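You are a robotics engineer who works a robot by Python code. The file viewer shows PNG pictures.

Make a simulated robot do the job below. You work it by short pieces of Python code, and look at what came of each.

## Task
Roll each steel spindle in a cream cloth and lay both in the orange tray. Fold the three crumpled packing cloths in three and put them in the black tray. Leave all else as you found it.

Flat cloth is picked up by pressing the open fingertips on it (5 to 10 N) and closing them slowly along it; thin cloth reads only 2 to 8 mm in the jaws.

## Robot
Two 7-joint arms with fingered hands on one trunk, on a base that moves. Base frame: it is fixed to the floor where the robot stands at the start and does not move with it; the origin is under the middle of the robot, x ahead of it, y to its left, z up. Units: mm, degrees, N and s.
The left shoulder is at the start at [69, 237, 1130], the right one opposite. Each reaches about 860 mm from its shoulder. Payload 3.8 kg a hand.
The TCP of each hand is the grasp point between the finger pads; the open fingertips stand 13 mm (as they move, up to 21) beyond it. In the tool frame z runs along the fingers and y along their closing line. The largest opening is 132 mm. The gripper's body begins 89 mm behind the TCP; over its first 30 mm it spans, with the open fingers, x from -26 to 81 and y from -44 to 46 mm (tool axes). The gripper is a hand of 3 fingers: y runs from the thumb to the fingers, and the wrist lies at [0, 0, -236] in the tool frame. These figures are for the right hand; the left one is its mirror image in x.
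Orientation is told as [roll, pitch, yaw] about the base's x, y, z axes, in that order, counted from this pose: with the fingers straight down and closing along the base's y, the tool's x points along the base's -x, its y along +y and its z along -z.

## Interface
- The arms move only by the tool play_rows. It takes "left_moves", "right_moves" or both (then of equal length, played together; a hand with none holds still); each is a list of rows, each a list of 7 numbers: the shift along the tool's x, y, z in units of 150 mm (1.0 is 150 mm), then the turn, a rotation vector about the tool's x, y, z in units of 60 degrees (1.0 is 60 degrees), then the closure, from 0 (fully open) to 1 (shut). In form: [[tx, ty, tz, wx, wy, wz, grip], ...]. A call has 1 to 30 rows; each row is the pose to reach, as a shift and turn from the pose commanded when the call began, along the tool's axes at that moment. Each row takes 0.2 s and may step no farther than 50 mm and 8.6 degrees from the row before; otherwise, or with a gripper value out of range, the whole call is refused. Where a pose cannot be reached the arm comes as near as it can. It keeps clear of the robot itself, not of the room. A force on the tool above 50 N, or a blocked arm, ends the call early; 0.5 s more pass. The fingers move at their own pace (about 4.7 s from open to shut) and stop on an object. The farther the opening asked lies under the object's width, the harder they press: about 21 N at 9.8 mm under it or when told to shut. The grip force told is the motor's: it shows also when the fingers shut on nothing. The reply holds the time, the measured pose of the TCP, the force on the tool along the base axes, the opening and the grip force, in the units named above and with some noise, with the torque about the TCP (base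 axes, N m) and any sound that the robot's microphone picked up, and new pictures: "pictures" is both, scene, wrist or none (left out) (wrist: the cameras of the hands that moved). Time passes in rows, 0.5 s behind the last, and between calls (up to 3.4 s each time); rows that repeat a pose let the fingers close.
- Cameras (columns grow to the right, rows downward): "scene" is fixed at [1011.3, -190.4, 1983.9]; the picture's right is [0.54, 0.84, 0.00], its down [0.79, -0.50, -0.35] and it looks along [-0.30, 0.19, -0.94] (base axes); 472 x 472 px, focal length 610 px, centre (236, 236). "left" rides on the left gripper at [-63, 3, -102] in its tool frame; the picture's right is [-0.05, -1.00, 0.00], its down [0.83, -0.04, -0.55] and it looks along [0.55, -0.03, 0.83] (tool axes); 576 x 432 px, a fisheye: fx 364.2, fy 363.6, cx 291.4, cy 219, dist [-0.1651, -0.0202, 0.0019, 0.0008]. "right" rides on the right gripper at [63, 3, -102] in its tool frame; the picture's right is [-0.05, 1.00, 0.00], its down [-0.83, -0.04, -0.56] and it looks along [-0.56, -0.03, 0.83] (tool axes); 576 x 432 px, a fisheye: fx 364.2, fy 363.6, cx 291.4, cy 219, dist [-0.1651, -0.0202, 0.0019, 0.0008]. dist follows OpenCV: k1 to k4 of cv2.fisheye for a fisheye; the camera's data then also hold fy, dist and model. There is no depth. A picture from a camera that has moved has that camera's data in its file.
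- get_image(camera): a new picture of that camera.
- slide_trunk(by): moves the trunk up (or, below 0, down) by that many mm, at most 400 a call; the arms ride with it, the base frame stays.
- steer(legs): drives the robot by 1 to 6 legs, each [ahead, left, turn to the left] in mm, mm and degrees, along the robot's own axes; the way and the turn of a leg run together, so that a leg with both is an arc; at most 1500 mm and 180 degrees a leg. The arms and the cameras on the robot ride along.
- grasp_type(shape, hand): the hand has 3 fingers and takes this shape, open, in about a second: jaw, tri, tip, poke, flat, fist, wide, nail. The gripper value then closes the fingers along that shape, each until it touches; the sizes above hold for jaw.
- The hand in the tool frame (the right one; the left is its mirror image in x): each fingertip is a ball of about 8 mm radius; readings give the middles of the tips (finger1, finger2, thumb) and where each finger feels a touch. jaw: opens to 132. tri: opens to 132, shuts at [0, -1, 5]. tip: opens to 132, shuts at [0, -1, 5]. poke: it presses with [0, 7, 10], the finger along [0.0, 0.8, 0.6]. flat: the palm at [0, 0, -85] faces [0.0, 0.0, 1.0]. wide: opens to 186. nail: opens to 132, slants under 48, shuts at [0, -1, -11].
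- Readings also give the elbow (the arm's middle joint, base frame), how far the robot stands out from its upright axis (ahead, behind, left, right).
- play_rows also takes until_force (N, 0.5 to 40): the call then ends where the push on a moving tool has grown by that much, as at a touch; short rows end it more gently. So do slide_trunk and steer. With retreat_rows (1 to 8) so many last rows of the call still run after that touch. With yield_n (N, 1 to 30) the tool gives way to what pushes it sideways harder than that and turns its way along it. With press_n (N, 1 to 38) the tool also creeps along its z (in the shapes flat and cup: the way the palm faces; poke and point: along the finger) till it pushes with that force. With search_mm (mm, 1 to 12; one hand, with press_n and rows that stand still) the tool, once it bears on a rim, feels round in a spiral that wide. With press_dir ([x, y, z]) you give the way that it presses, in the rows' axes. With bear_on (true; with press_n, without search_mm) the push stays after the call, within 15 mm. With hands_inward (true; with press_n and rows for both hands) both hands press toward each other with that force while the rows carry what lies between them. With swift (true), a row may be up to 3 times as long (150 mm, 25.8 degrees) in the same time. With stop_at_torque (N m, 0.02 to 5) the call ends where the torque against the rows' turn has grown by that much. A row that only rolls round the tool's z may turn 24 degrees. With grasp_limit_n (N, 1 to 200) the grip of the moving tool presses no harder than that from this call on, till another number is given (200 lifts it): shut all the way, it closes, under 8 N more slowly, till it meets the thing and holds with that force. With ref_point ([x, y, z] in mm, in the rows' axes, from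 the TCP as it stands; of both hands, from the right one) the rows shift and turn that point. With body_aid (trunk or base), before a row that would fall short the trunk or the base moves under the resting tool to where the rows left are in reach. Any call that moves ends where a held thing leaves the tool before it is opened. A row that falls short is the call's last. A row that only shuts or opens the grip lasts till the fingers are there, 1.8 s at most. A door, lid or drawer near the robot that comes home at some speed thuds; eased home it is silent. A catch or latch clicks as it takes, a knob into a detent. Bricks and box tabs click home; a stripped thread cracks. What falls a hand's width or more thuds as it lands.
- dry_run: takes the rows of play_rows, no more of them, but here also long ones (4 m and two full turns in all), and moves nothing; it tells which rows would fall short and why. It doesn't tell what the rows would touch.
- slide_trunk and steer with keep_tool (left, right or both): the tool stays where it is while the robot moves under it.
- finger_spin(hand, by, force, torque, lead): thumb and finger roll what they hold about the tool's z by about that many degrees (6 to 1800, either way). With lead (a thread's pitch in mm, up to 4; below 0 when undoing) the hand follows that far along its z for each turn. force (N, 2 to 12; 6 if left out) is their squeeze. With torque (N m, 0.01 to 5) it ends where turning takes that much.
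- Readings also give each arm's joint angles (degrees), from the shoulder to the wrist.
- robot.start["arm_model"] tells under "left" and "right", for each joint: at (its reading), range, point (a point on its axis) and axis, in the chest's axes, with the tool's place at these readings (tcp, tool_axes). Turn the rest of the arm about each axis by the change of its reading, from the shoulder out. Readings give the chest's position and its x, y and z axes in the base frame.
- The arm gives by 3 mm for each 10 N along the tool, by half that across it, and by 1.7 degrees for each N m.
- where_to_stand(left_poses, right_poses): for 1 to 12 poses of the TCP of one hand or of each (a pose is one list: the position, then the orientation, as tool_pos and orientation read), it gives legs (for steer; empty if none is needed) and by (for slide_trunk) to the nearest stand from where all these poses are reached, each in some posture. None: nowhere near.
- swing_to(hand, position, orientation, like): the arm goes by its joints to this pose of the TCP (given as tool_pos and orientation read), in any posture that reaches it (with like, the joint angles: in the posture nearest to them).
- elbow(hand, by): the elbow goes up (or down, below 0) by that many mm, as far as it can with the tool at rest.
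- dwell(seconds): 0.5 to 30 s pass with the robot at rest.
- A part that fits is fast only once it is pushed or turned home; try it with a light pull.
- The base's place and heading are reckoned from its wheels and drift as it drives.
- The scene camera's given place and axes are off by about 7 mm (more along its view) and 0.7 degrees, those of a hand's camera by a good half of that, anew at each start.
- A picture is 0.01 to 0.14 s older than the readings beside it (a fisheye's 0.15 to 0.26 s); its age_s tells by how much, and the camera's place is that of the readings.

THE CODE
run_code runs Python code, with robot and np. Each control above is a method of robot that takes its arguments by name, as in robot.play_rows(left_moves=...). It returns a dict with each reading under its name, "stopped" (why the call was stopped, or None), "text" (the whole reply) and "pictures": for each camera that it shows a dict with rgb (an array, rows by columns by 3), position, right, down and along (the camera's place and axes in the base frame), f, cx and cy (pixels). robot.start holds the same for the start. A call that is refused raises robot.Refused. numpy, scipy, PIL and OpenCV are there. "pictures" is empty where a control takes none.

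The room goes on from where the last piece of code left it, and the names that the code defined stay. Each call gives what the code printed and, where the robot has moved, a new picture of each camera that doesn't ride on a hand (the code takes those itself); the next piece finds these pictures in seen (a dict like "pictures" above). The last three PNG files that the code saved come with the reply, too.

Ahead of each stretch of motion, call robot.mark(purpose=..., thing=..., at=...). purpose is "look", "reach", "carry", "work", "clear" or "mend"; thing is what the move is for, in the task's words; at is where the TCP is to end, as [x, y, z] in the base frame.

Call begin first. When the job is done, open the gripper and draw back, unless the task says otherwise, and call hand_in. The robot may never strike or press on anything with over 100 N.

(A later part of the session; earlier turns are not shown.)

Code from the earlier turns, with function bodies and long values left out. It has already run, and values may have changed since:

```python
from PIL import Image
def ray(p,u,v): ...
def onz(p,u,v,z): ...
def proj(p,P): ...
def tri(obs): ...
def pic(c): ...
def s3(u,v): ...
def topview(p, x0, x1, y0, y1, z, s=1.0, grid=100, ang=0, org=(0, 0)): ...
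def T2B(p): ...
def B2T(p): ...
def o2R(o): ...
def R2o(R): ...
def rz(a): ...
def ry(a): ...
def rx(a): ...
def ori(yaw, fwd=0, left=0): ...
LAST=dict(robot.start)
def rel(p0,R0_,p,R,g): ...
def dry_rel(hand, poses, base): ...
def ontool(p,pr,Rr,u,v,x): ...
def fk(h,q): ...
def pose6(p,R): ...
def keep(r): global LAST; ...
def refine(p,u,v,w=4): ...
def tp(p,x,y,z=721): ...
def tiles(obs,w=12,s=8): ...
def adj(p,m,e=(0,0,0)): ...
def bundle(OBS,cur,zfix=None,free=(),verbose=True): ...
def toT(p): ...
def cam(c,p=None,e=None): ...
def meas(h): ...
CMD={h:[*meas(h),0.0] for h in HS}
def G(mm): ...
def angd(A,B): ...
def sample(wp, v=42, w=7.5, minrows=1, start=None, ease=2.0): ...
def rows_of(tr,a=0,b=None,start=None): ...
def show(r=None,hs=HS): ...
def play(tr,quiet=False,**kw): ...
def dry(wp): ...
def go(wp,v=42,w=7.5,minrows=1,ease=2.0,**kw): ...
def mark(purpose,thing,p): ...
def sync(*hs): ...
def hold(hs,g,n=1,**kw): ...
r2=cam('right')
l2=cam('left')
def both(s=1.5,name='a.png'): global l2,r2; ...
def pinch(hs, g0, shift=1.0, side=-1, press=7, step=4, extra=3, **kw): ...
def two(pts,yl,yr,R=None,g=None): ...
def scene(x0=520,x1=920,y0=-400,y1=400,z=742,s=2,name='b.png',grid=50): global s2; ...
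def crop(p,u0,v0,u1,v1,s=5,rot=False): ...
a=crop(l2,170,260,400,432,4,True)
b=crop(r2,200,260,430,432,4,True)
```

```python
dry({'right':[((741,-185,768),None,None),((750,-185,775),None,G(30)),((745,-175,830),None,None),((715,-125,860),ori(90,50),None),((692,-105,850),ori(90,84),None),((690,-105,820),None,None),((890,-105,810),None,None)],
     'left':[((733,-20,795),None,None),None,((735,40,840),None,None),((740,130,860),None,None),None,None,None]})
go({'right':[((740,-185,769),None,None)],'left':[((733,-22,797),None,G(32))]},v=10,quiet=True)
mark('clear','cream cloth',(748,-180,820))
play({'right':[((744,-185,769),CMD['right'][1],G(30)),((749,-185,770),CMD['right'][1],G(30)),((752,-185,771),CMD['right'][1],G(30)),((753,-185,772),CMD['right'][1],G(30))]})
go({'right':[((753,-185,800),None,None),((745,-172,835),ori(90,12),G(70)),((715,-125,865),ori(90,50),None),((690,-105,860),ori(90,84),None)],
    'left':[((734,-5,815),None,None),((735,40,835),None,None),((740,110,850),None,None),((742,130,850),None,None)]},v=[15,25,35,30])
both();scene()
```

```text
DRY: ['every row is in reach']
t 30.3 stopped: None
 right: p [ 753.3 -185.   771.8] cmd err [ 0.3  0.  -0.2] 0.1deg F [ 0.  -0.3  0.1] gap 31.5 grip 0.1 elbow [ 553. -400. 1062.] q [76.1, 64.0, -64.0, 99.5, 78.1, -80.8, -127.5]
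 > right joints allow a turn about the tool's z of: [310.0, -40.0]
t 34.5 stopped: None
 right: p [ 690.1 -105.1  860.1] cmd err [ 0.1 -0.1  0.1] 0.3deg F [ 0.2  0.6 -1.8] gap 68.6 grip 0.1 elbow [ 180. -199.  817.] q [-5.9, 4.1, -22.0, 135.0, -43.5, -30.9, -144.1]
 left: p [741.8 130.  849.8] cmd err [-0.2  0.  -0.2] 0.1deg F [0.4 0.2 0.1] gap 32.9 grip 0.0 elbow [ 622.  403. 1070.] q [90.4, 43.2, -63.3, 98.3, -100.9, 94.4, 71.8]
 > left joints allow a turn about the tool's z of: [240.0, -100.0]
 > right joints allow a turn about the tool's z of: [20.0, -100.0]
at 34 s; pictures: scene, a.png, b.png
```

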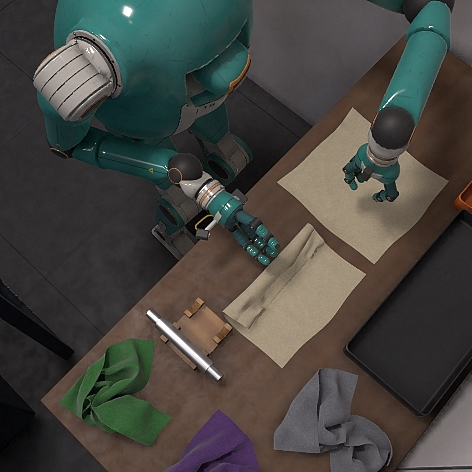

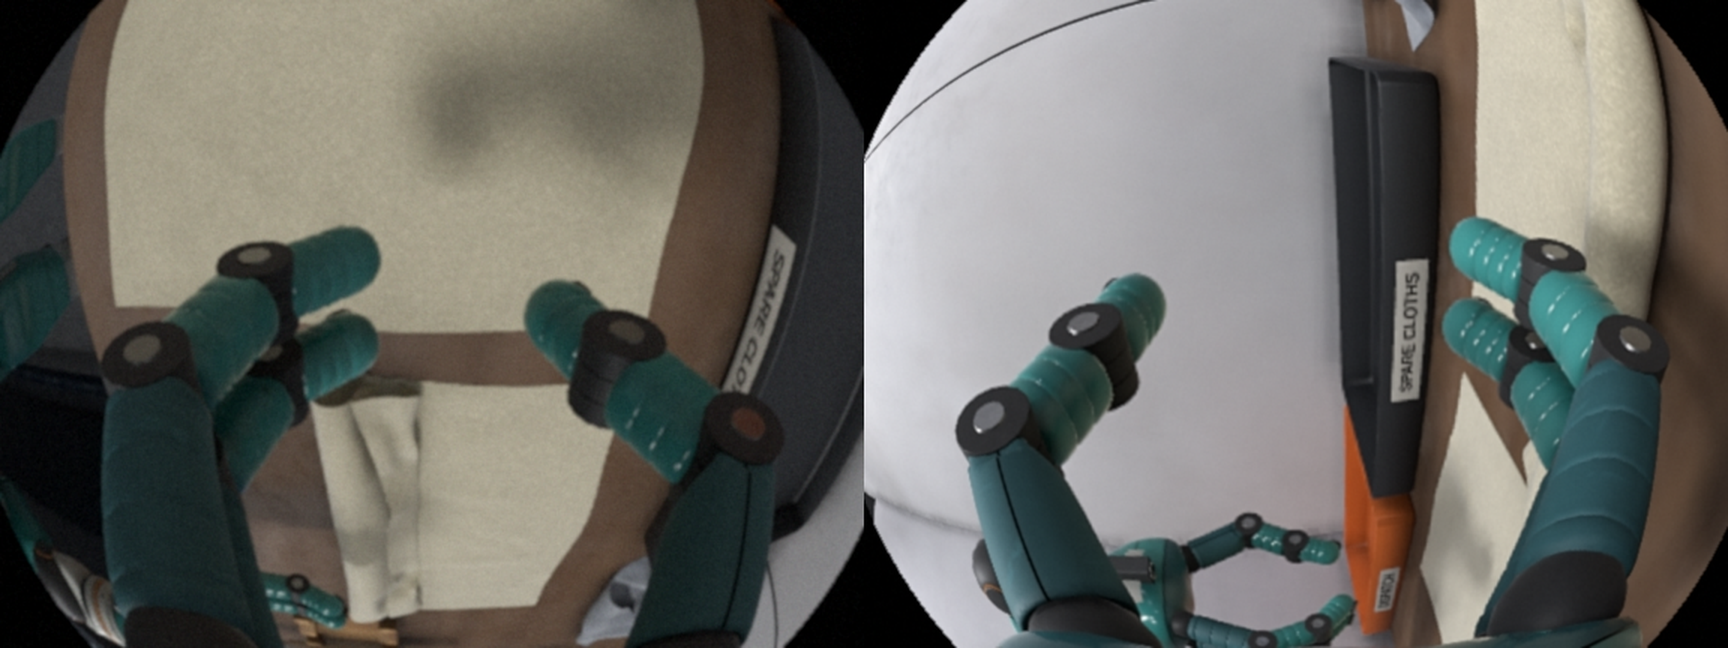

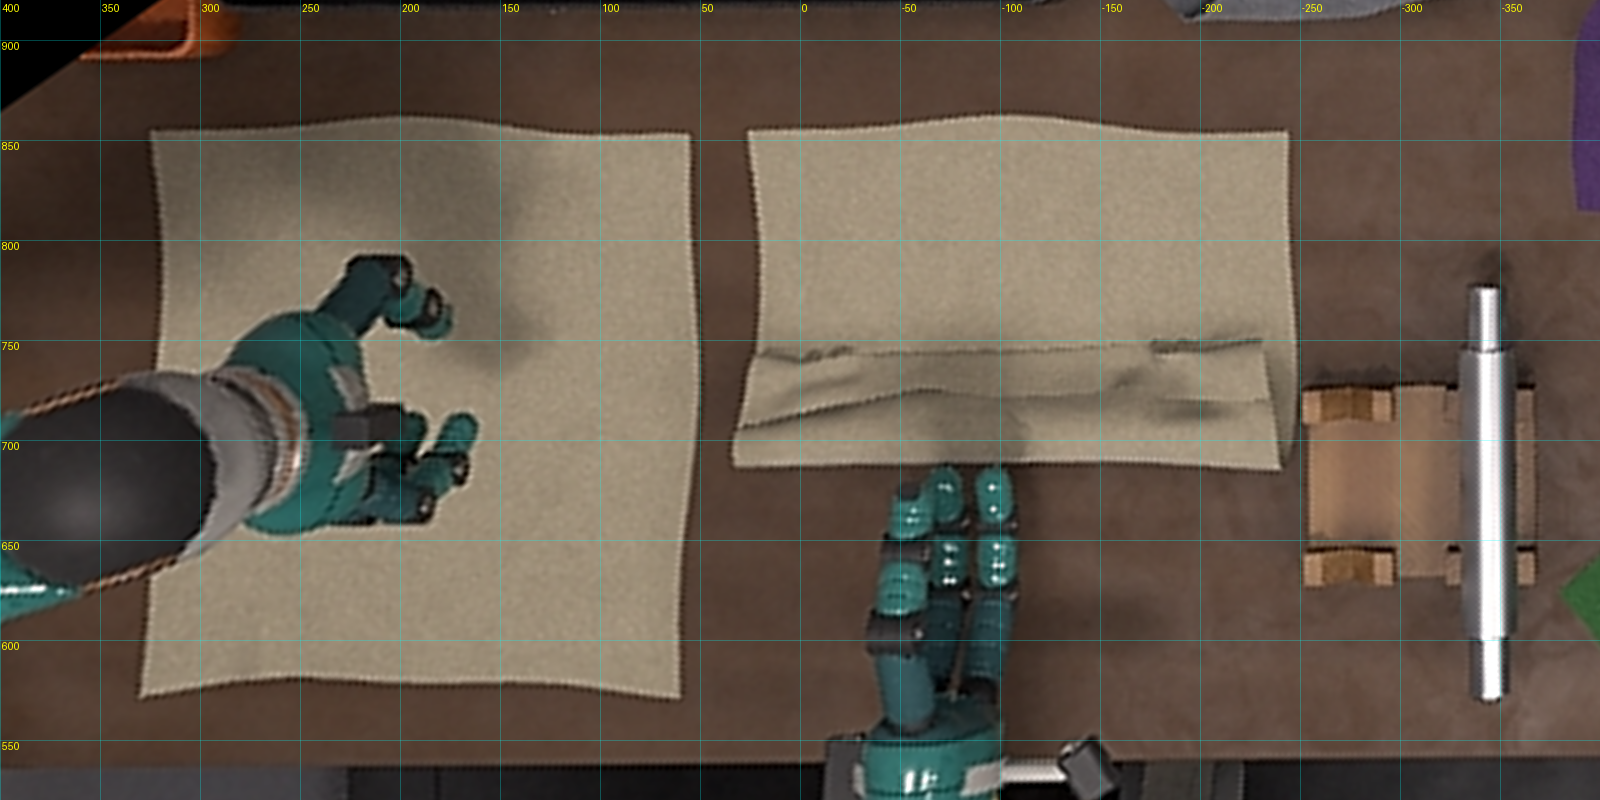

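```python
mark('reach','cream cloth',(700,-105,822))
r=keep(robot.grasp_type(shape='flat',hand='right'));CMD['right'][2]=0.0
show(r,['right']);print(LAST['right_fingertips'])
both()
pr,Rr=meas('right')
topview(cam('scene'),380,800,-250,50,825,s=3,grid=50).save('b.png')
```

```text
t 35.4 stopped: None
 right: p [ 690.1 -105.1  860.1] cmd err [ 0.1 -0.1  0.1] 0.2deg F [ 0.4  0.6 -1.6] gap 0.0 grip 0.1 elbow [ 180. -199.  818.] q [-5.9, 4.2, -22.0, 135.0, -43.5, -30.9, -144.2]
[[11.1, 23.2, 15.5], [-12.4, 23.3, 16.2], [-0.2, 21.3, 1.4]]
at 35 s; pictures: scene, a.png, b.png
```

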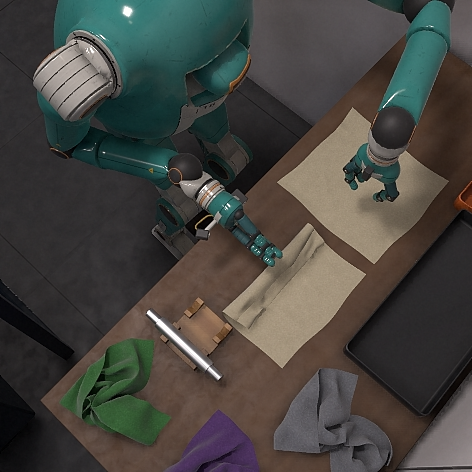

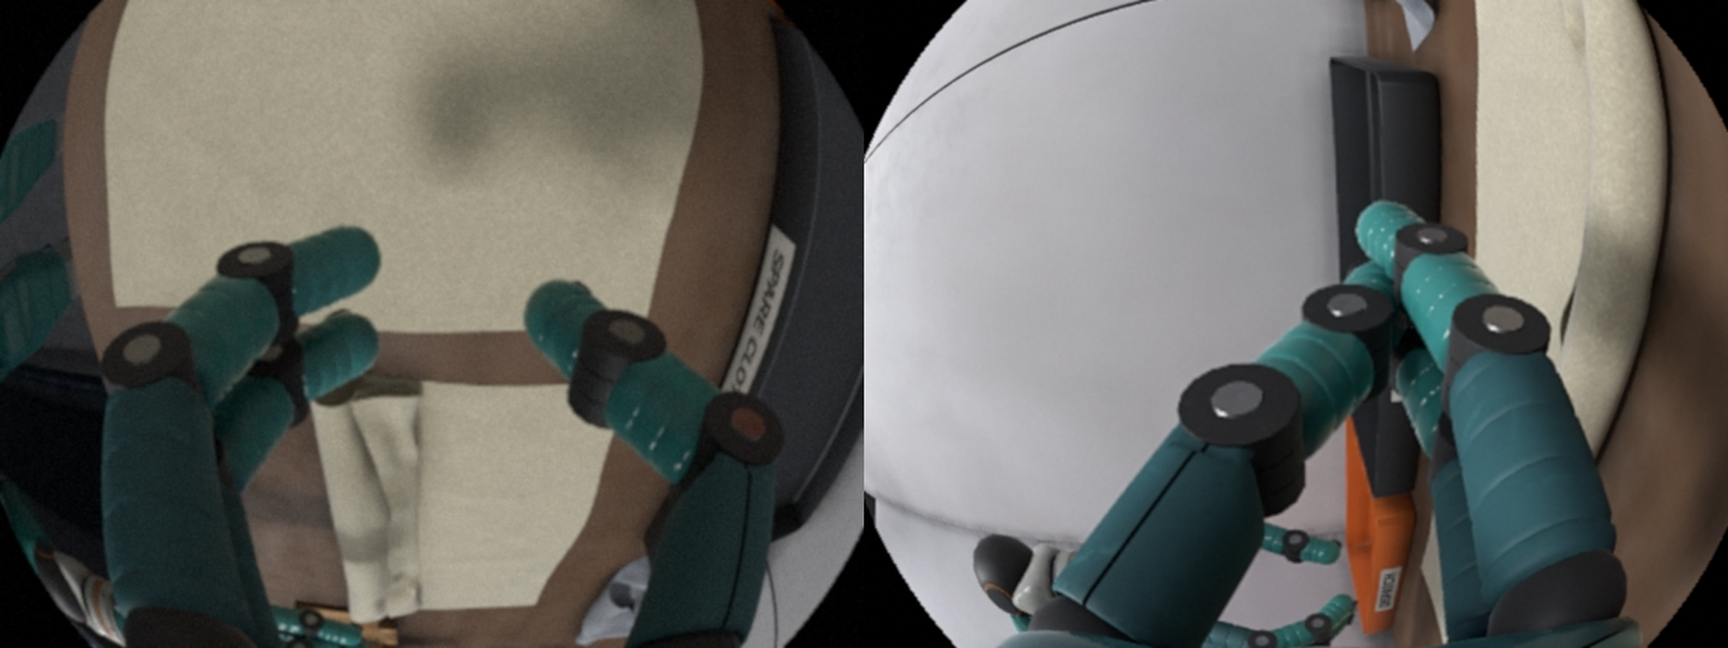

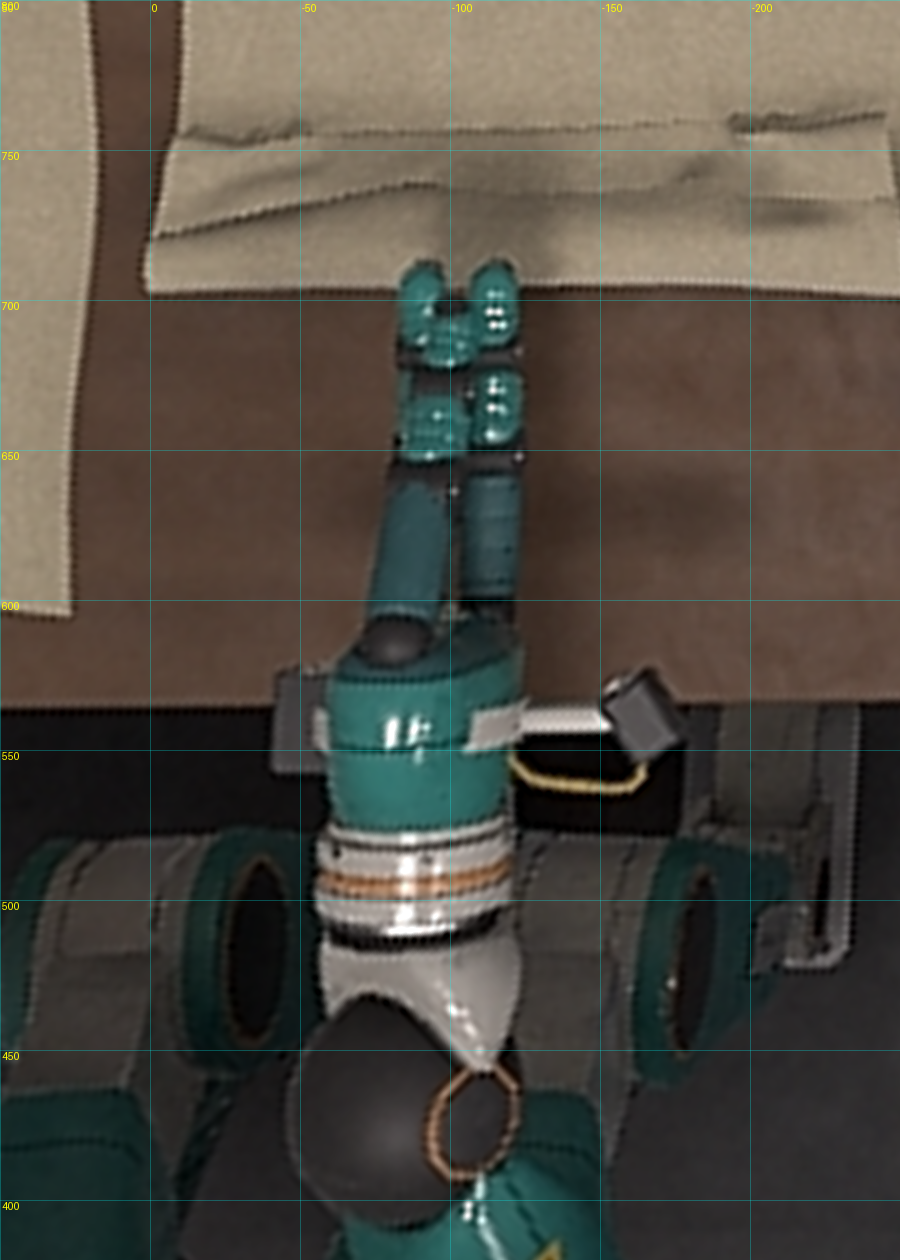

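```python
for n,a,x in [('f j1',(1502,318),22.5),('f j2',(1432,235),21),('f tip',(1385,228),11.5),('outer prox',(1615,530),12),('outer prox2',(1555,385),12),('outer mid',(1495,292),12),('outer j1',(1549,330),18),('outer j2',(1467,243),18)]:
    print(n,ontool(r2,pr,Rr,(a[0]-864)/1.5,a[1]/1.5,x))
print(LAST['text'])
```

```text
f j1 [ 22.  29. -41.]
f j2 [21. 25. -9.]
f tip [12. 20. 17.]
outer prox [ 12.  40. -75.]
outer prox2 [ 12.  40. -45.]
outer mid [ 12.  37. -16.]
outer j1 [ 18.  39. -38.]
outer j2 [18. 34. -6.]
time_s: 35.4
left_tool_pos: [683.0, 317.2, 849.9]
left_orientation: [-0.4, -0.3, 104.5]
left_contact_force: [0.1, -0.1, 0.0]
left_wrist_torque: [0.01, 0.03, 0.0]
left_finger_gap: 32.9
left_grip_force: 0.0
left_shape: jaw
left_fingertips: [[-12.4, 24.0, 5.5], [12.1, 23.9, 6.3], [-0.1, -25.1, 3.4]]
left_joint angles: [90.4, 43.2, -63.3, 98.3, -100.9, 94.4, 71.8]
left_elbow: [497.0, 550.0, 1070.0]
right_tool_pos: [693.8, 76.5, 860.1]
right_orientation: [-83.8, -0.1, 104.9]
right_contact_force: [0.2, 0.7, -1.6]
right_wrist_torque: [0.06, -0.25, -0.12]
right_finger_gap: 0.0
right_grip_force: 0.1
right_shape: flat
right_fingertips: [[11.1, 23.2, 15.5], [-12.4, 23.3, 16.2], [-0.2, 21.3, 1.4]]
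right_joint angles: [-5.9, 4.2, -22.0, 135.0, -43.5, -30.9, -144.2]
right_elbow: [224.9, -145.9, 818.1]
trunk travel left (down, up): [-422.0, 59.0]
robot x, y, heading: [238.0, 119.5, 15.2]
stands out: [560.0, 280.0, 410.0, 320.0]
chest position: [255.2, 126.6, 1125.0]
chest axes: [[0.9034, 0.2466, -0.3507], [-0.2634, 0.9647, 0.0], [0.3383, 0.0924, 0.9365]]
at 35 s; pictures: none, as the robot has not moved
```

```python
RROLL=ori(90,78)
dry({'right':[((706,-105,810),RROLL,None),((706,-105,802),None,None),((886,-105,800),None,None)]})
go({'right':[((704,-105,825),RROLL,None),((706,-105,808),None,None)]},v=[20,10])
DOWN=[float(x) for x in RROLL.T@np.array([0,0,-1.])]
def stroke(h,dx,dz,v=12,pre=4,press=6,dy=0,**kw):
    sync(h);p,R,g=CMD[h]
    tr=sample({h:[(p+[dx,dy,dz],None,None)]},v=v,ease=3)
    tr[h]=[(p,R,g)]*pre+tr[h]
    r=play(tr,press_n=press,press_dir=[float(x) for x in R.T@np.array([0,0,-1.])],**kw);sync(h);return r
mark('work','cream cloth',(886,-105,800))
stroke('right',80,-2,pre=5)
both();scene()
```

```text
DRY: ['every row is in reach']
t 36.9 stopped: None
 right: p [ 705.7 -105.2  808.3] cmd err [-0.3 -0.2  0.3] 0.1deg F [-0.1  0.3 -1.5] gap 0.0 grip 0.0 elbow [ 196. -207.  812.] q [-2.8, 5.3, -20.6, 128.1, -40.8, -32.9, -142.9]
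 > right joints allow a turn about the tool's z of: [20.0, -130.0]
t 40.2 stopped: None
 right: p [ 785.1 -104.1  796.2] cmd err [ -0.6   1.2 -10.1] 0.2deg F [-1.   1.5  3.9] gap 0.0 grip 0.1 elbow [ 281. -213.  795.] q [11.7, 6.9, -16.6, 116.3, -36.4, -35.4, -141.2]
 > right_touch: [[11.8, 35.2, -37.5], -, -]
 > right joints allow a turn about the tool's z of: [40.0, -150.0]
at 41 s; pictures: scene, a.png, b.png
```

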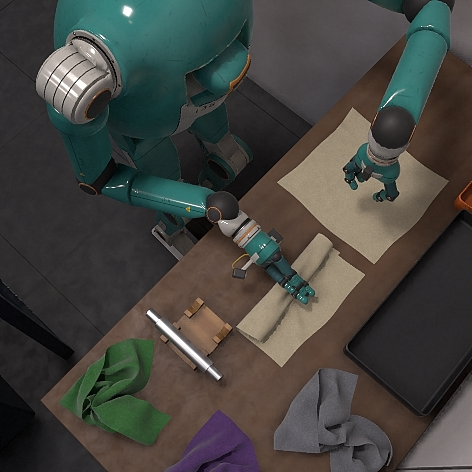

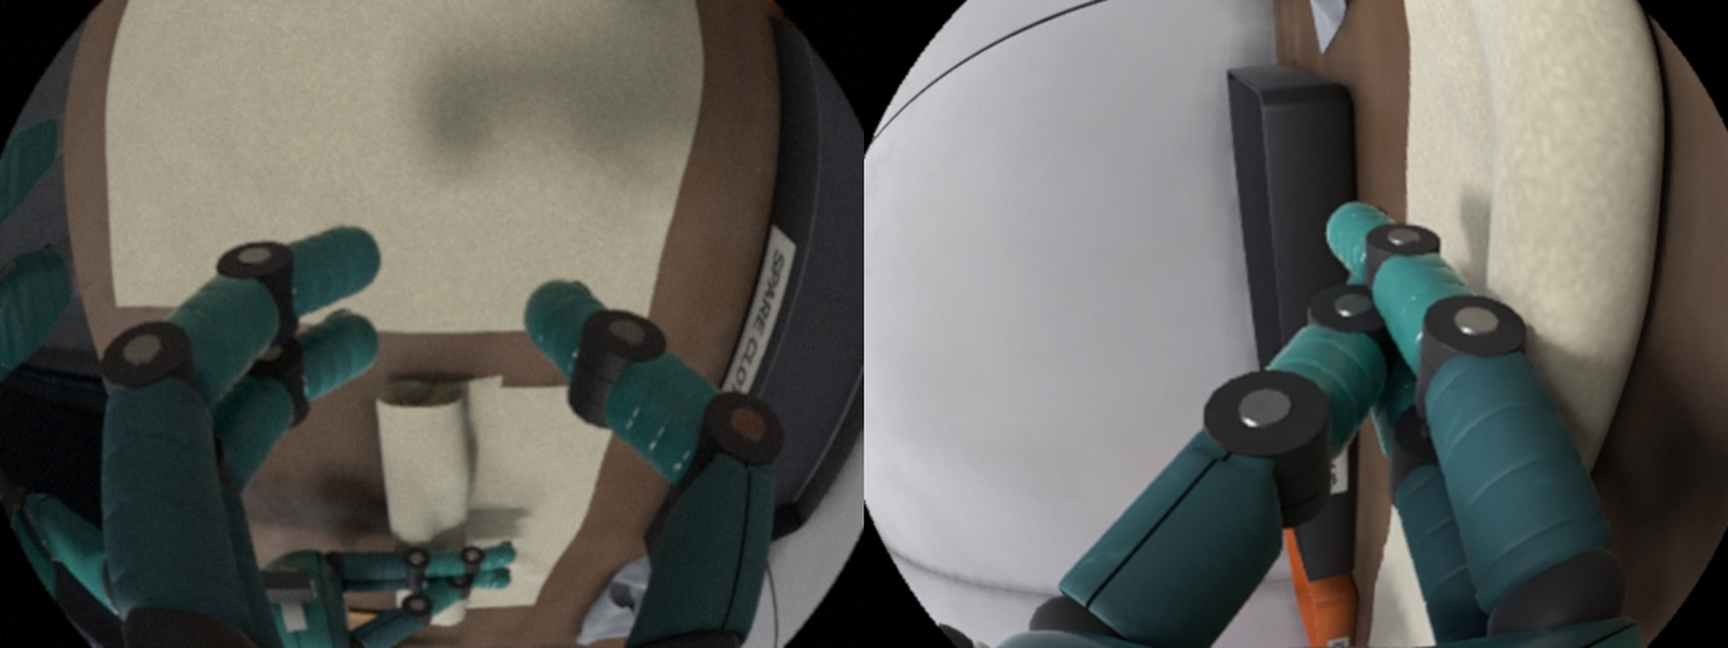

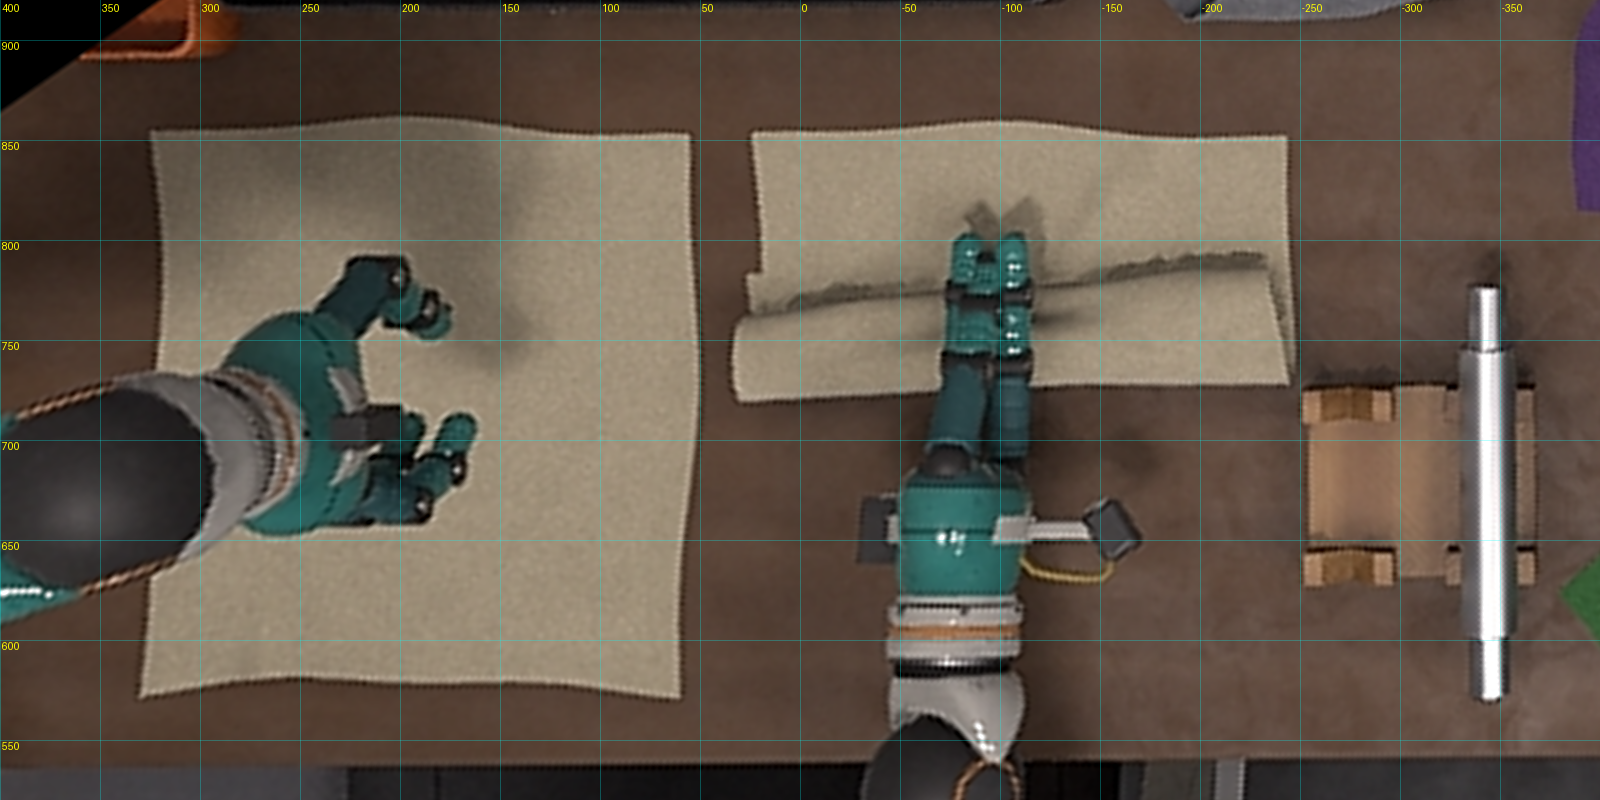

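```python
def gam(im,g=0.75): return im.point(lambda v:min(255,int(255*(v/255)**g)))
def stretch(im,lo=1,hi=99.5):
    a=np.array(im).astype(float);l,h=np.percentile(a,lo),np.percentile(a,hi)
    return Image.fromarray(np.clip((a-l)/(h-l)*255,0,255).astype(np.uint8))
def avg(c,n=6):
    ps=[cam(c) for _ in range(n)];p=dict(ps[0]);p['rgb']=np.mean([q['rgb'] for q in ps],0).round().astype(np.uint8);return p
l2=avg('left');r2=avg('right');s2=avg('scene')
stretch(crop(l2,220,225,420,432,6,True)).save('a.png')
stretch(crop(r2,330,0,576,330,4)).rotate(-90,expand=True).save('b.png')
stretch(topview(s2,690,880,-270,60,745,s=5,grid=0)).save('c.png')
```

```text
at 41 s; pictures: a.png, b.png, c.png
```

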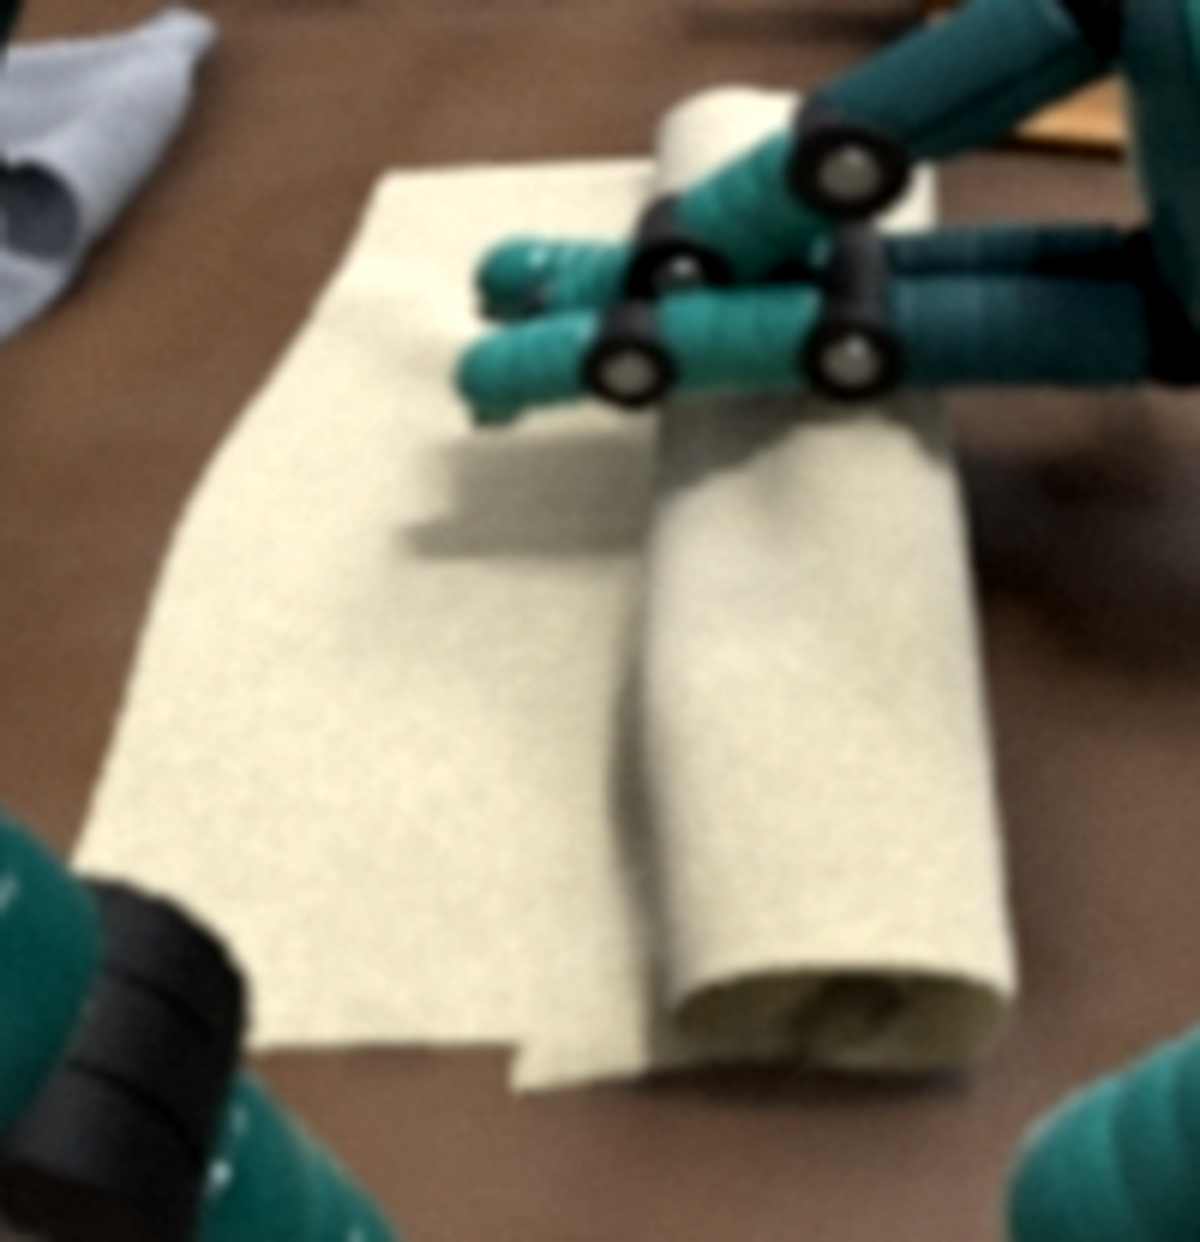

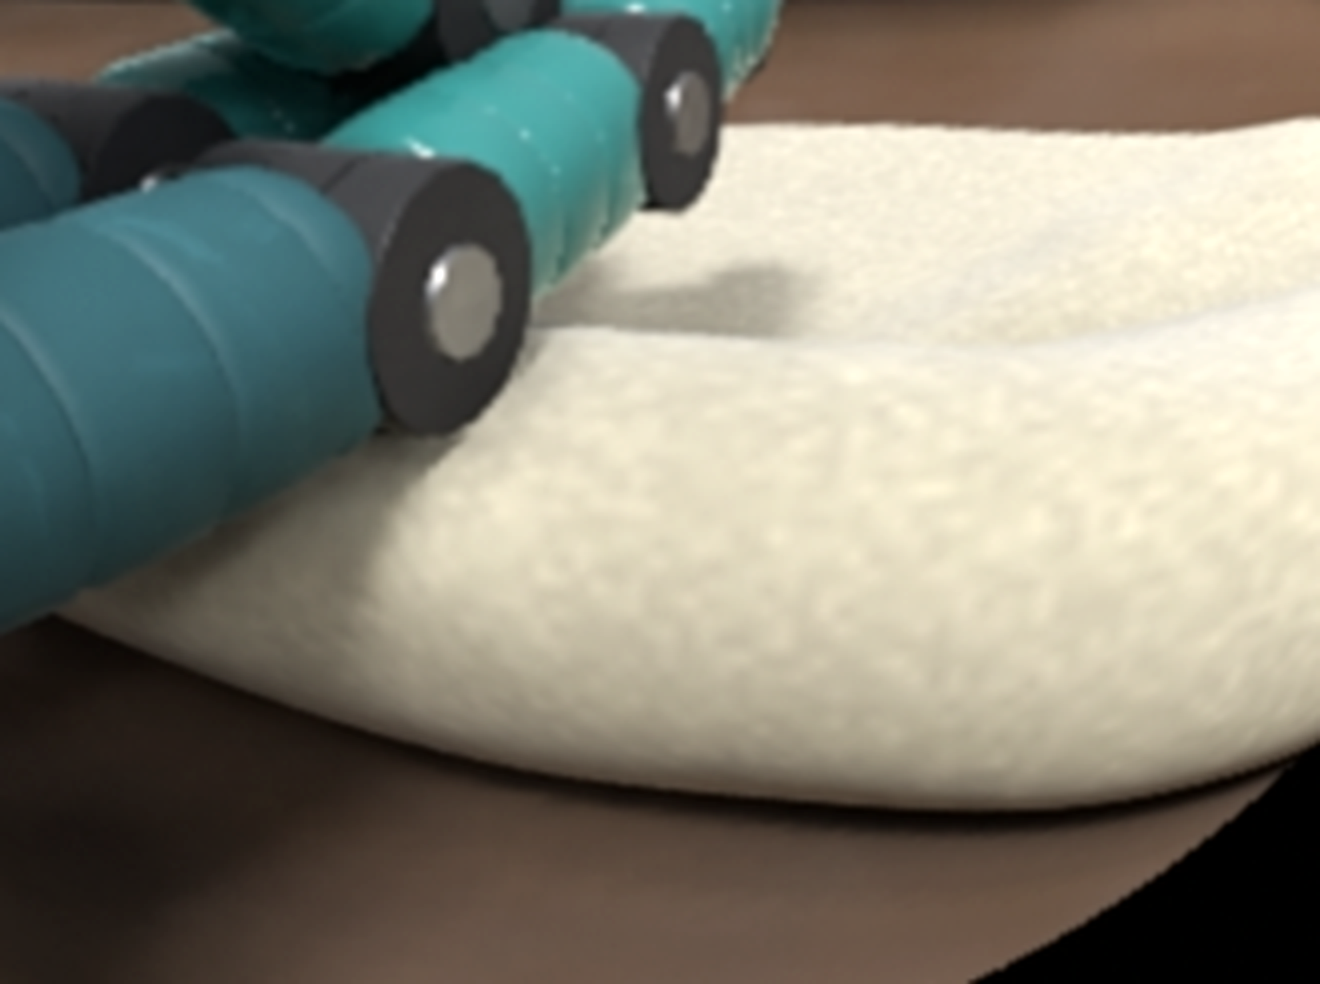

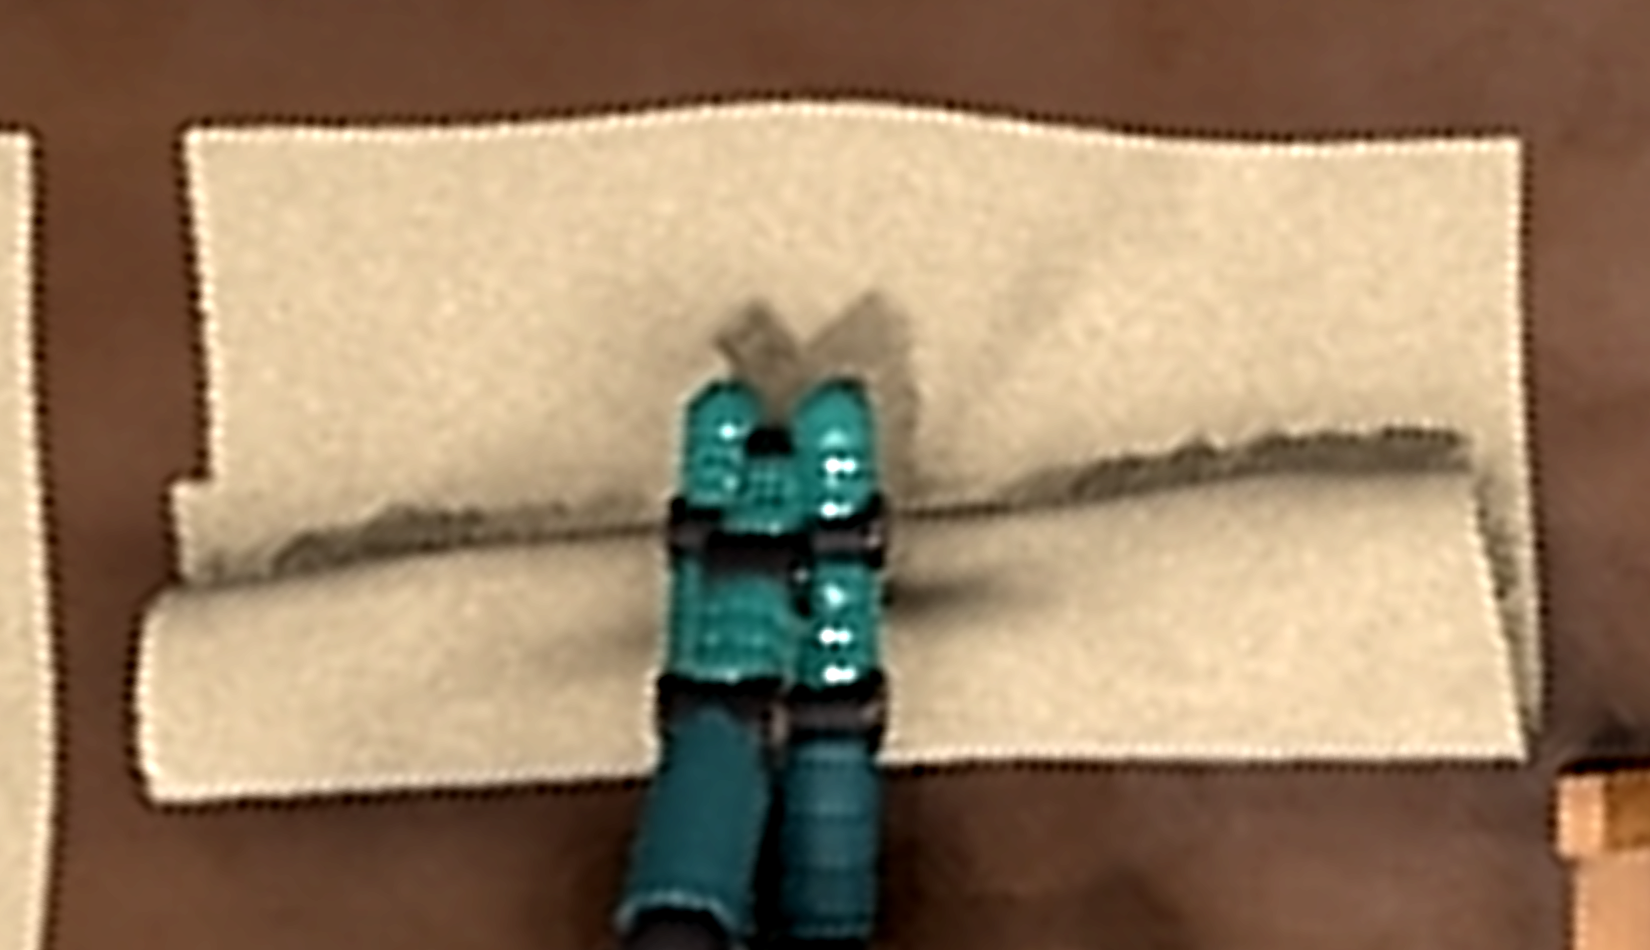

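```python
stroke('right',100,-2,pre=0)
print(LAST['right_fingertips'])
l2=avg('left');r2=avg('right');s2=avg('scene')
stretch(crop(l2,220,225,420,432,5,True)).save('a.png')
stretch(topview(s2,690,930,-270,60,745,s=4,grid=50)).save('c.png')
```

```text
t 43.0 stopped: None
 right: p [ 885.5 -104.1  788.1] cmd err [ 0.4 -0.  -6.1] 0.6deg F [-1.2  0.7  5.2] gap 0.0 grip 0.0 elbow [ 380. -213.  802.] q [28.3, 8.8, -12.8, 98.3, -32.7, -34.3, -138.0]
 > right joints allow a turn about the tool's z of: [60.0, -150.0]
[[11.7, 9.9, 13.9], [-11.7, 16.4, 15.6], [-0.3, 19.0, 3.8]]
at 43 s; pictures: scene, a.png, c.png
```

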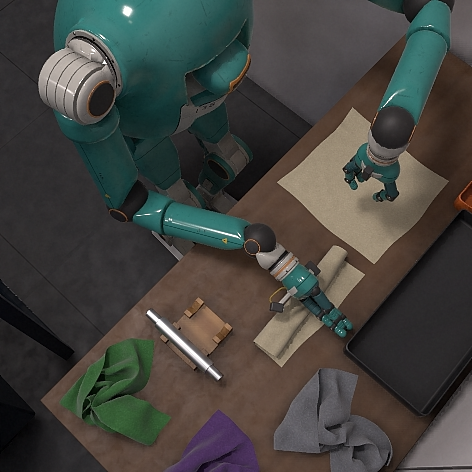

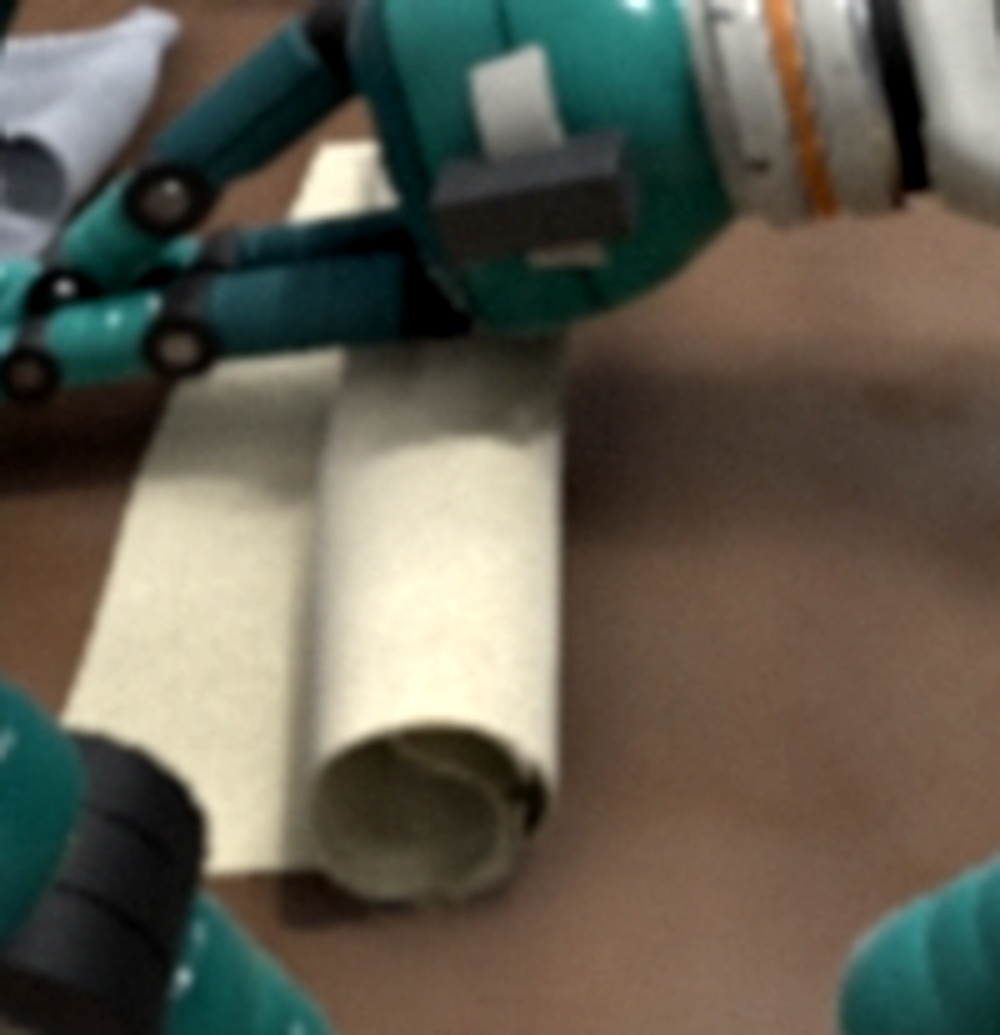

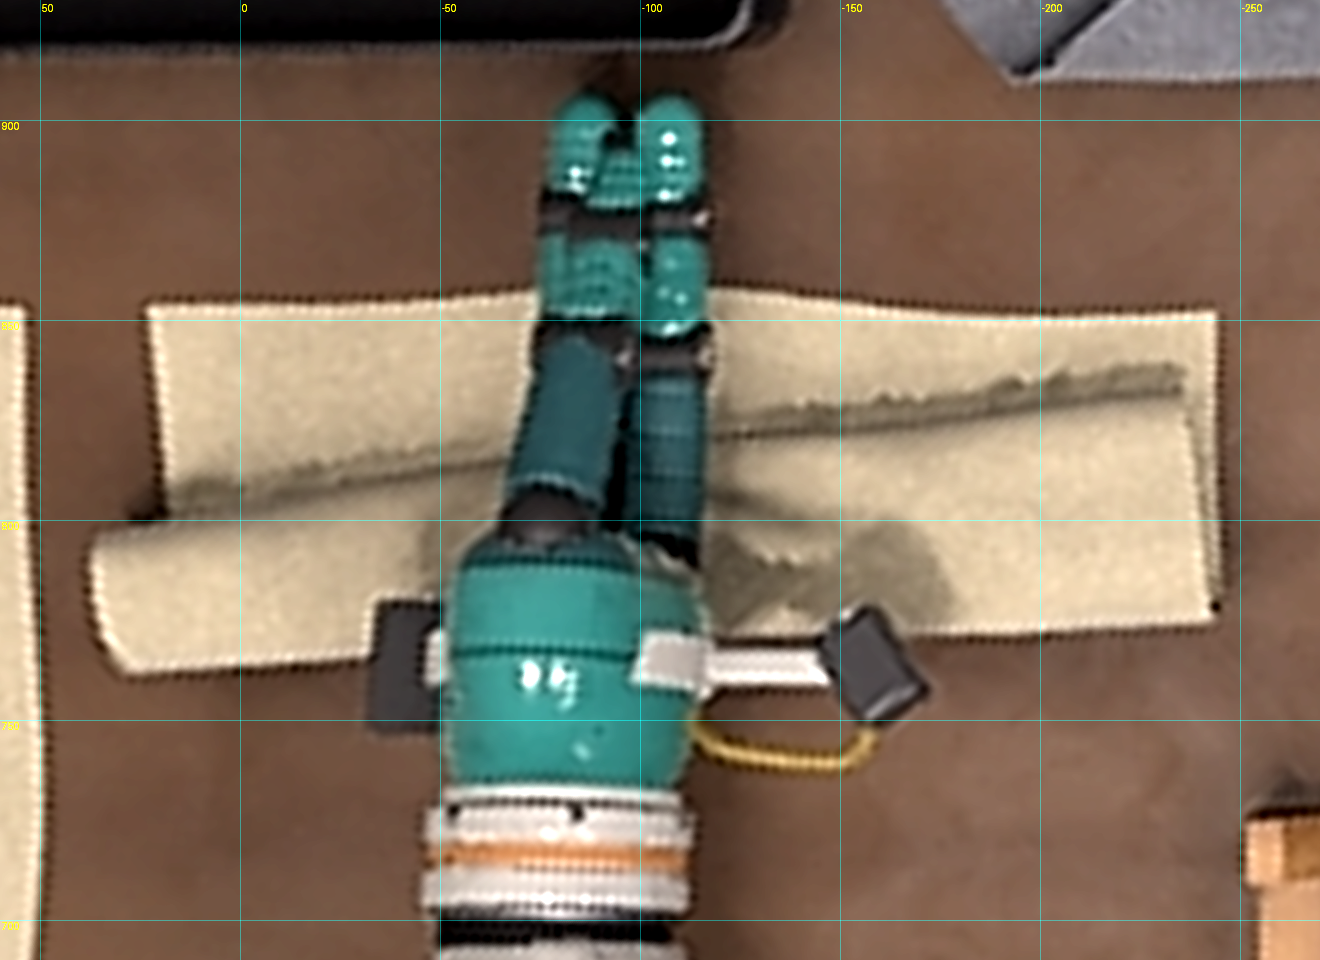

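```python
sync('right')
go({'right':[((882,-104,812),RROLL,None),((840,-103,820),None,None),((794,-102,816),None,None),((790,-102,806),None,None)]},v=[14,35,30,10])
stroke('right',98,-3,pre=3,press=4)
print(LAST['right_fingertips'])
l2=avg('left');s2=avg('scene')
stretch(crop(l2,240,225,440,432,5,True)).save('a.png')
stretch(topview(s2,690,930,-270,60,745,s=4,grid=50)).save('c.png')
```

```text
t 44.9 stopped: None
 right: p [ 789.9 -102.8  803. ] cmd err [-0.1 -0.8 -3. ] 0.9deg F [ 0.2  0.3 -1.6] gap 0.0 grip 0.0 elbow [ 288. -221.  796.] q [12.7, 8.5, -17.4, 116.1, -37.1, -35.6, -138.8]
 > right joints allow a turn about the tool's z of: [40.0, -150.0]
t 48.0 stopped: None
 right: p [ 888.3 -102.6  797.1] cmd err [ 0.4  0.1 -2.9] 0.2deg F [0.1 0.7 0.2] gap 0.0 grip 0.1 elbow [ 383. -219.  804.] q [28.9, 10.1, -13.8, 98.6, -33.7, -34.1, -135.6]
 > right joints allow a turn about the tool's z of: [70.0, -150.0]
[[12.7, 19.3, 15.9], [-12.5, 15.6, 15.2], [0.1, 21.3, 1.9]]
at 48 s; pictures: scene, a.png, c.png
```

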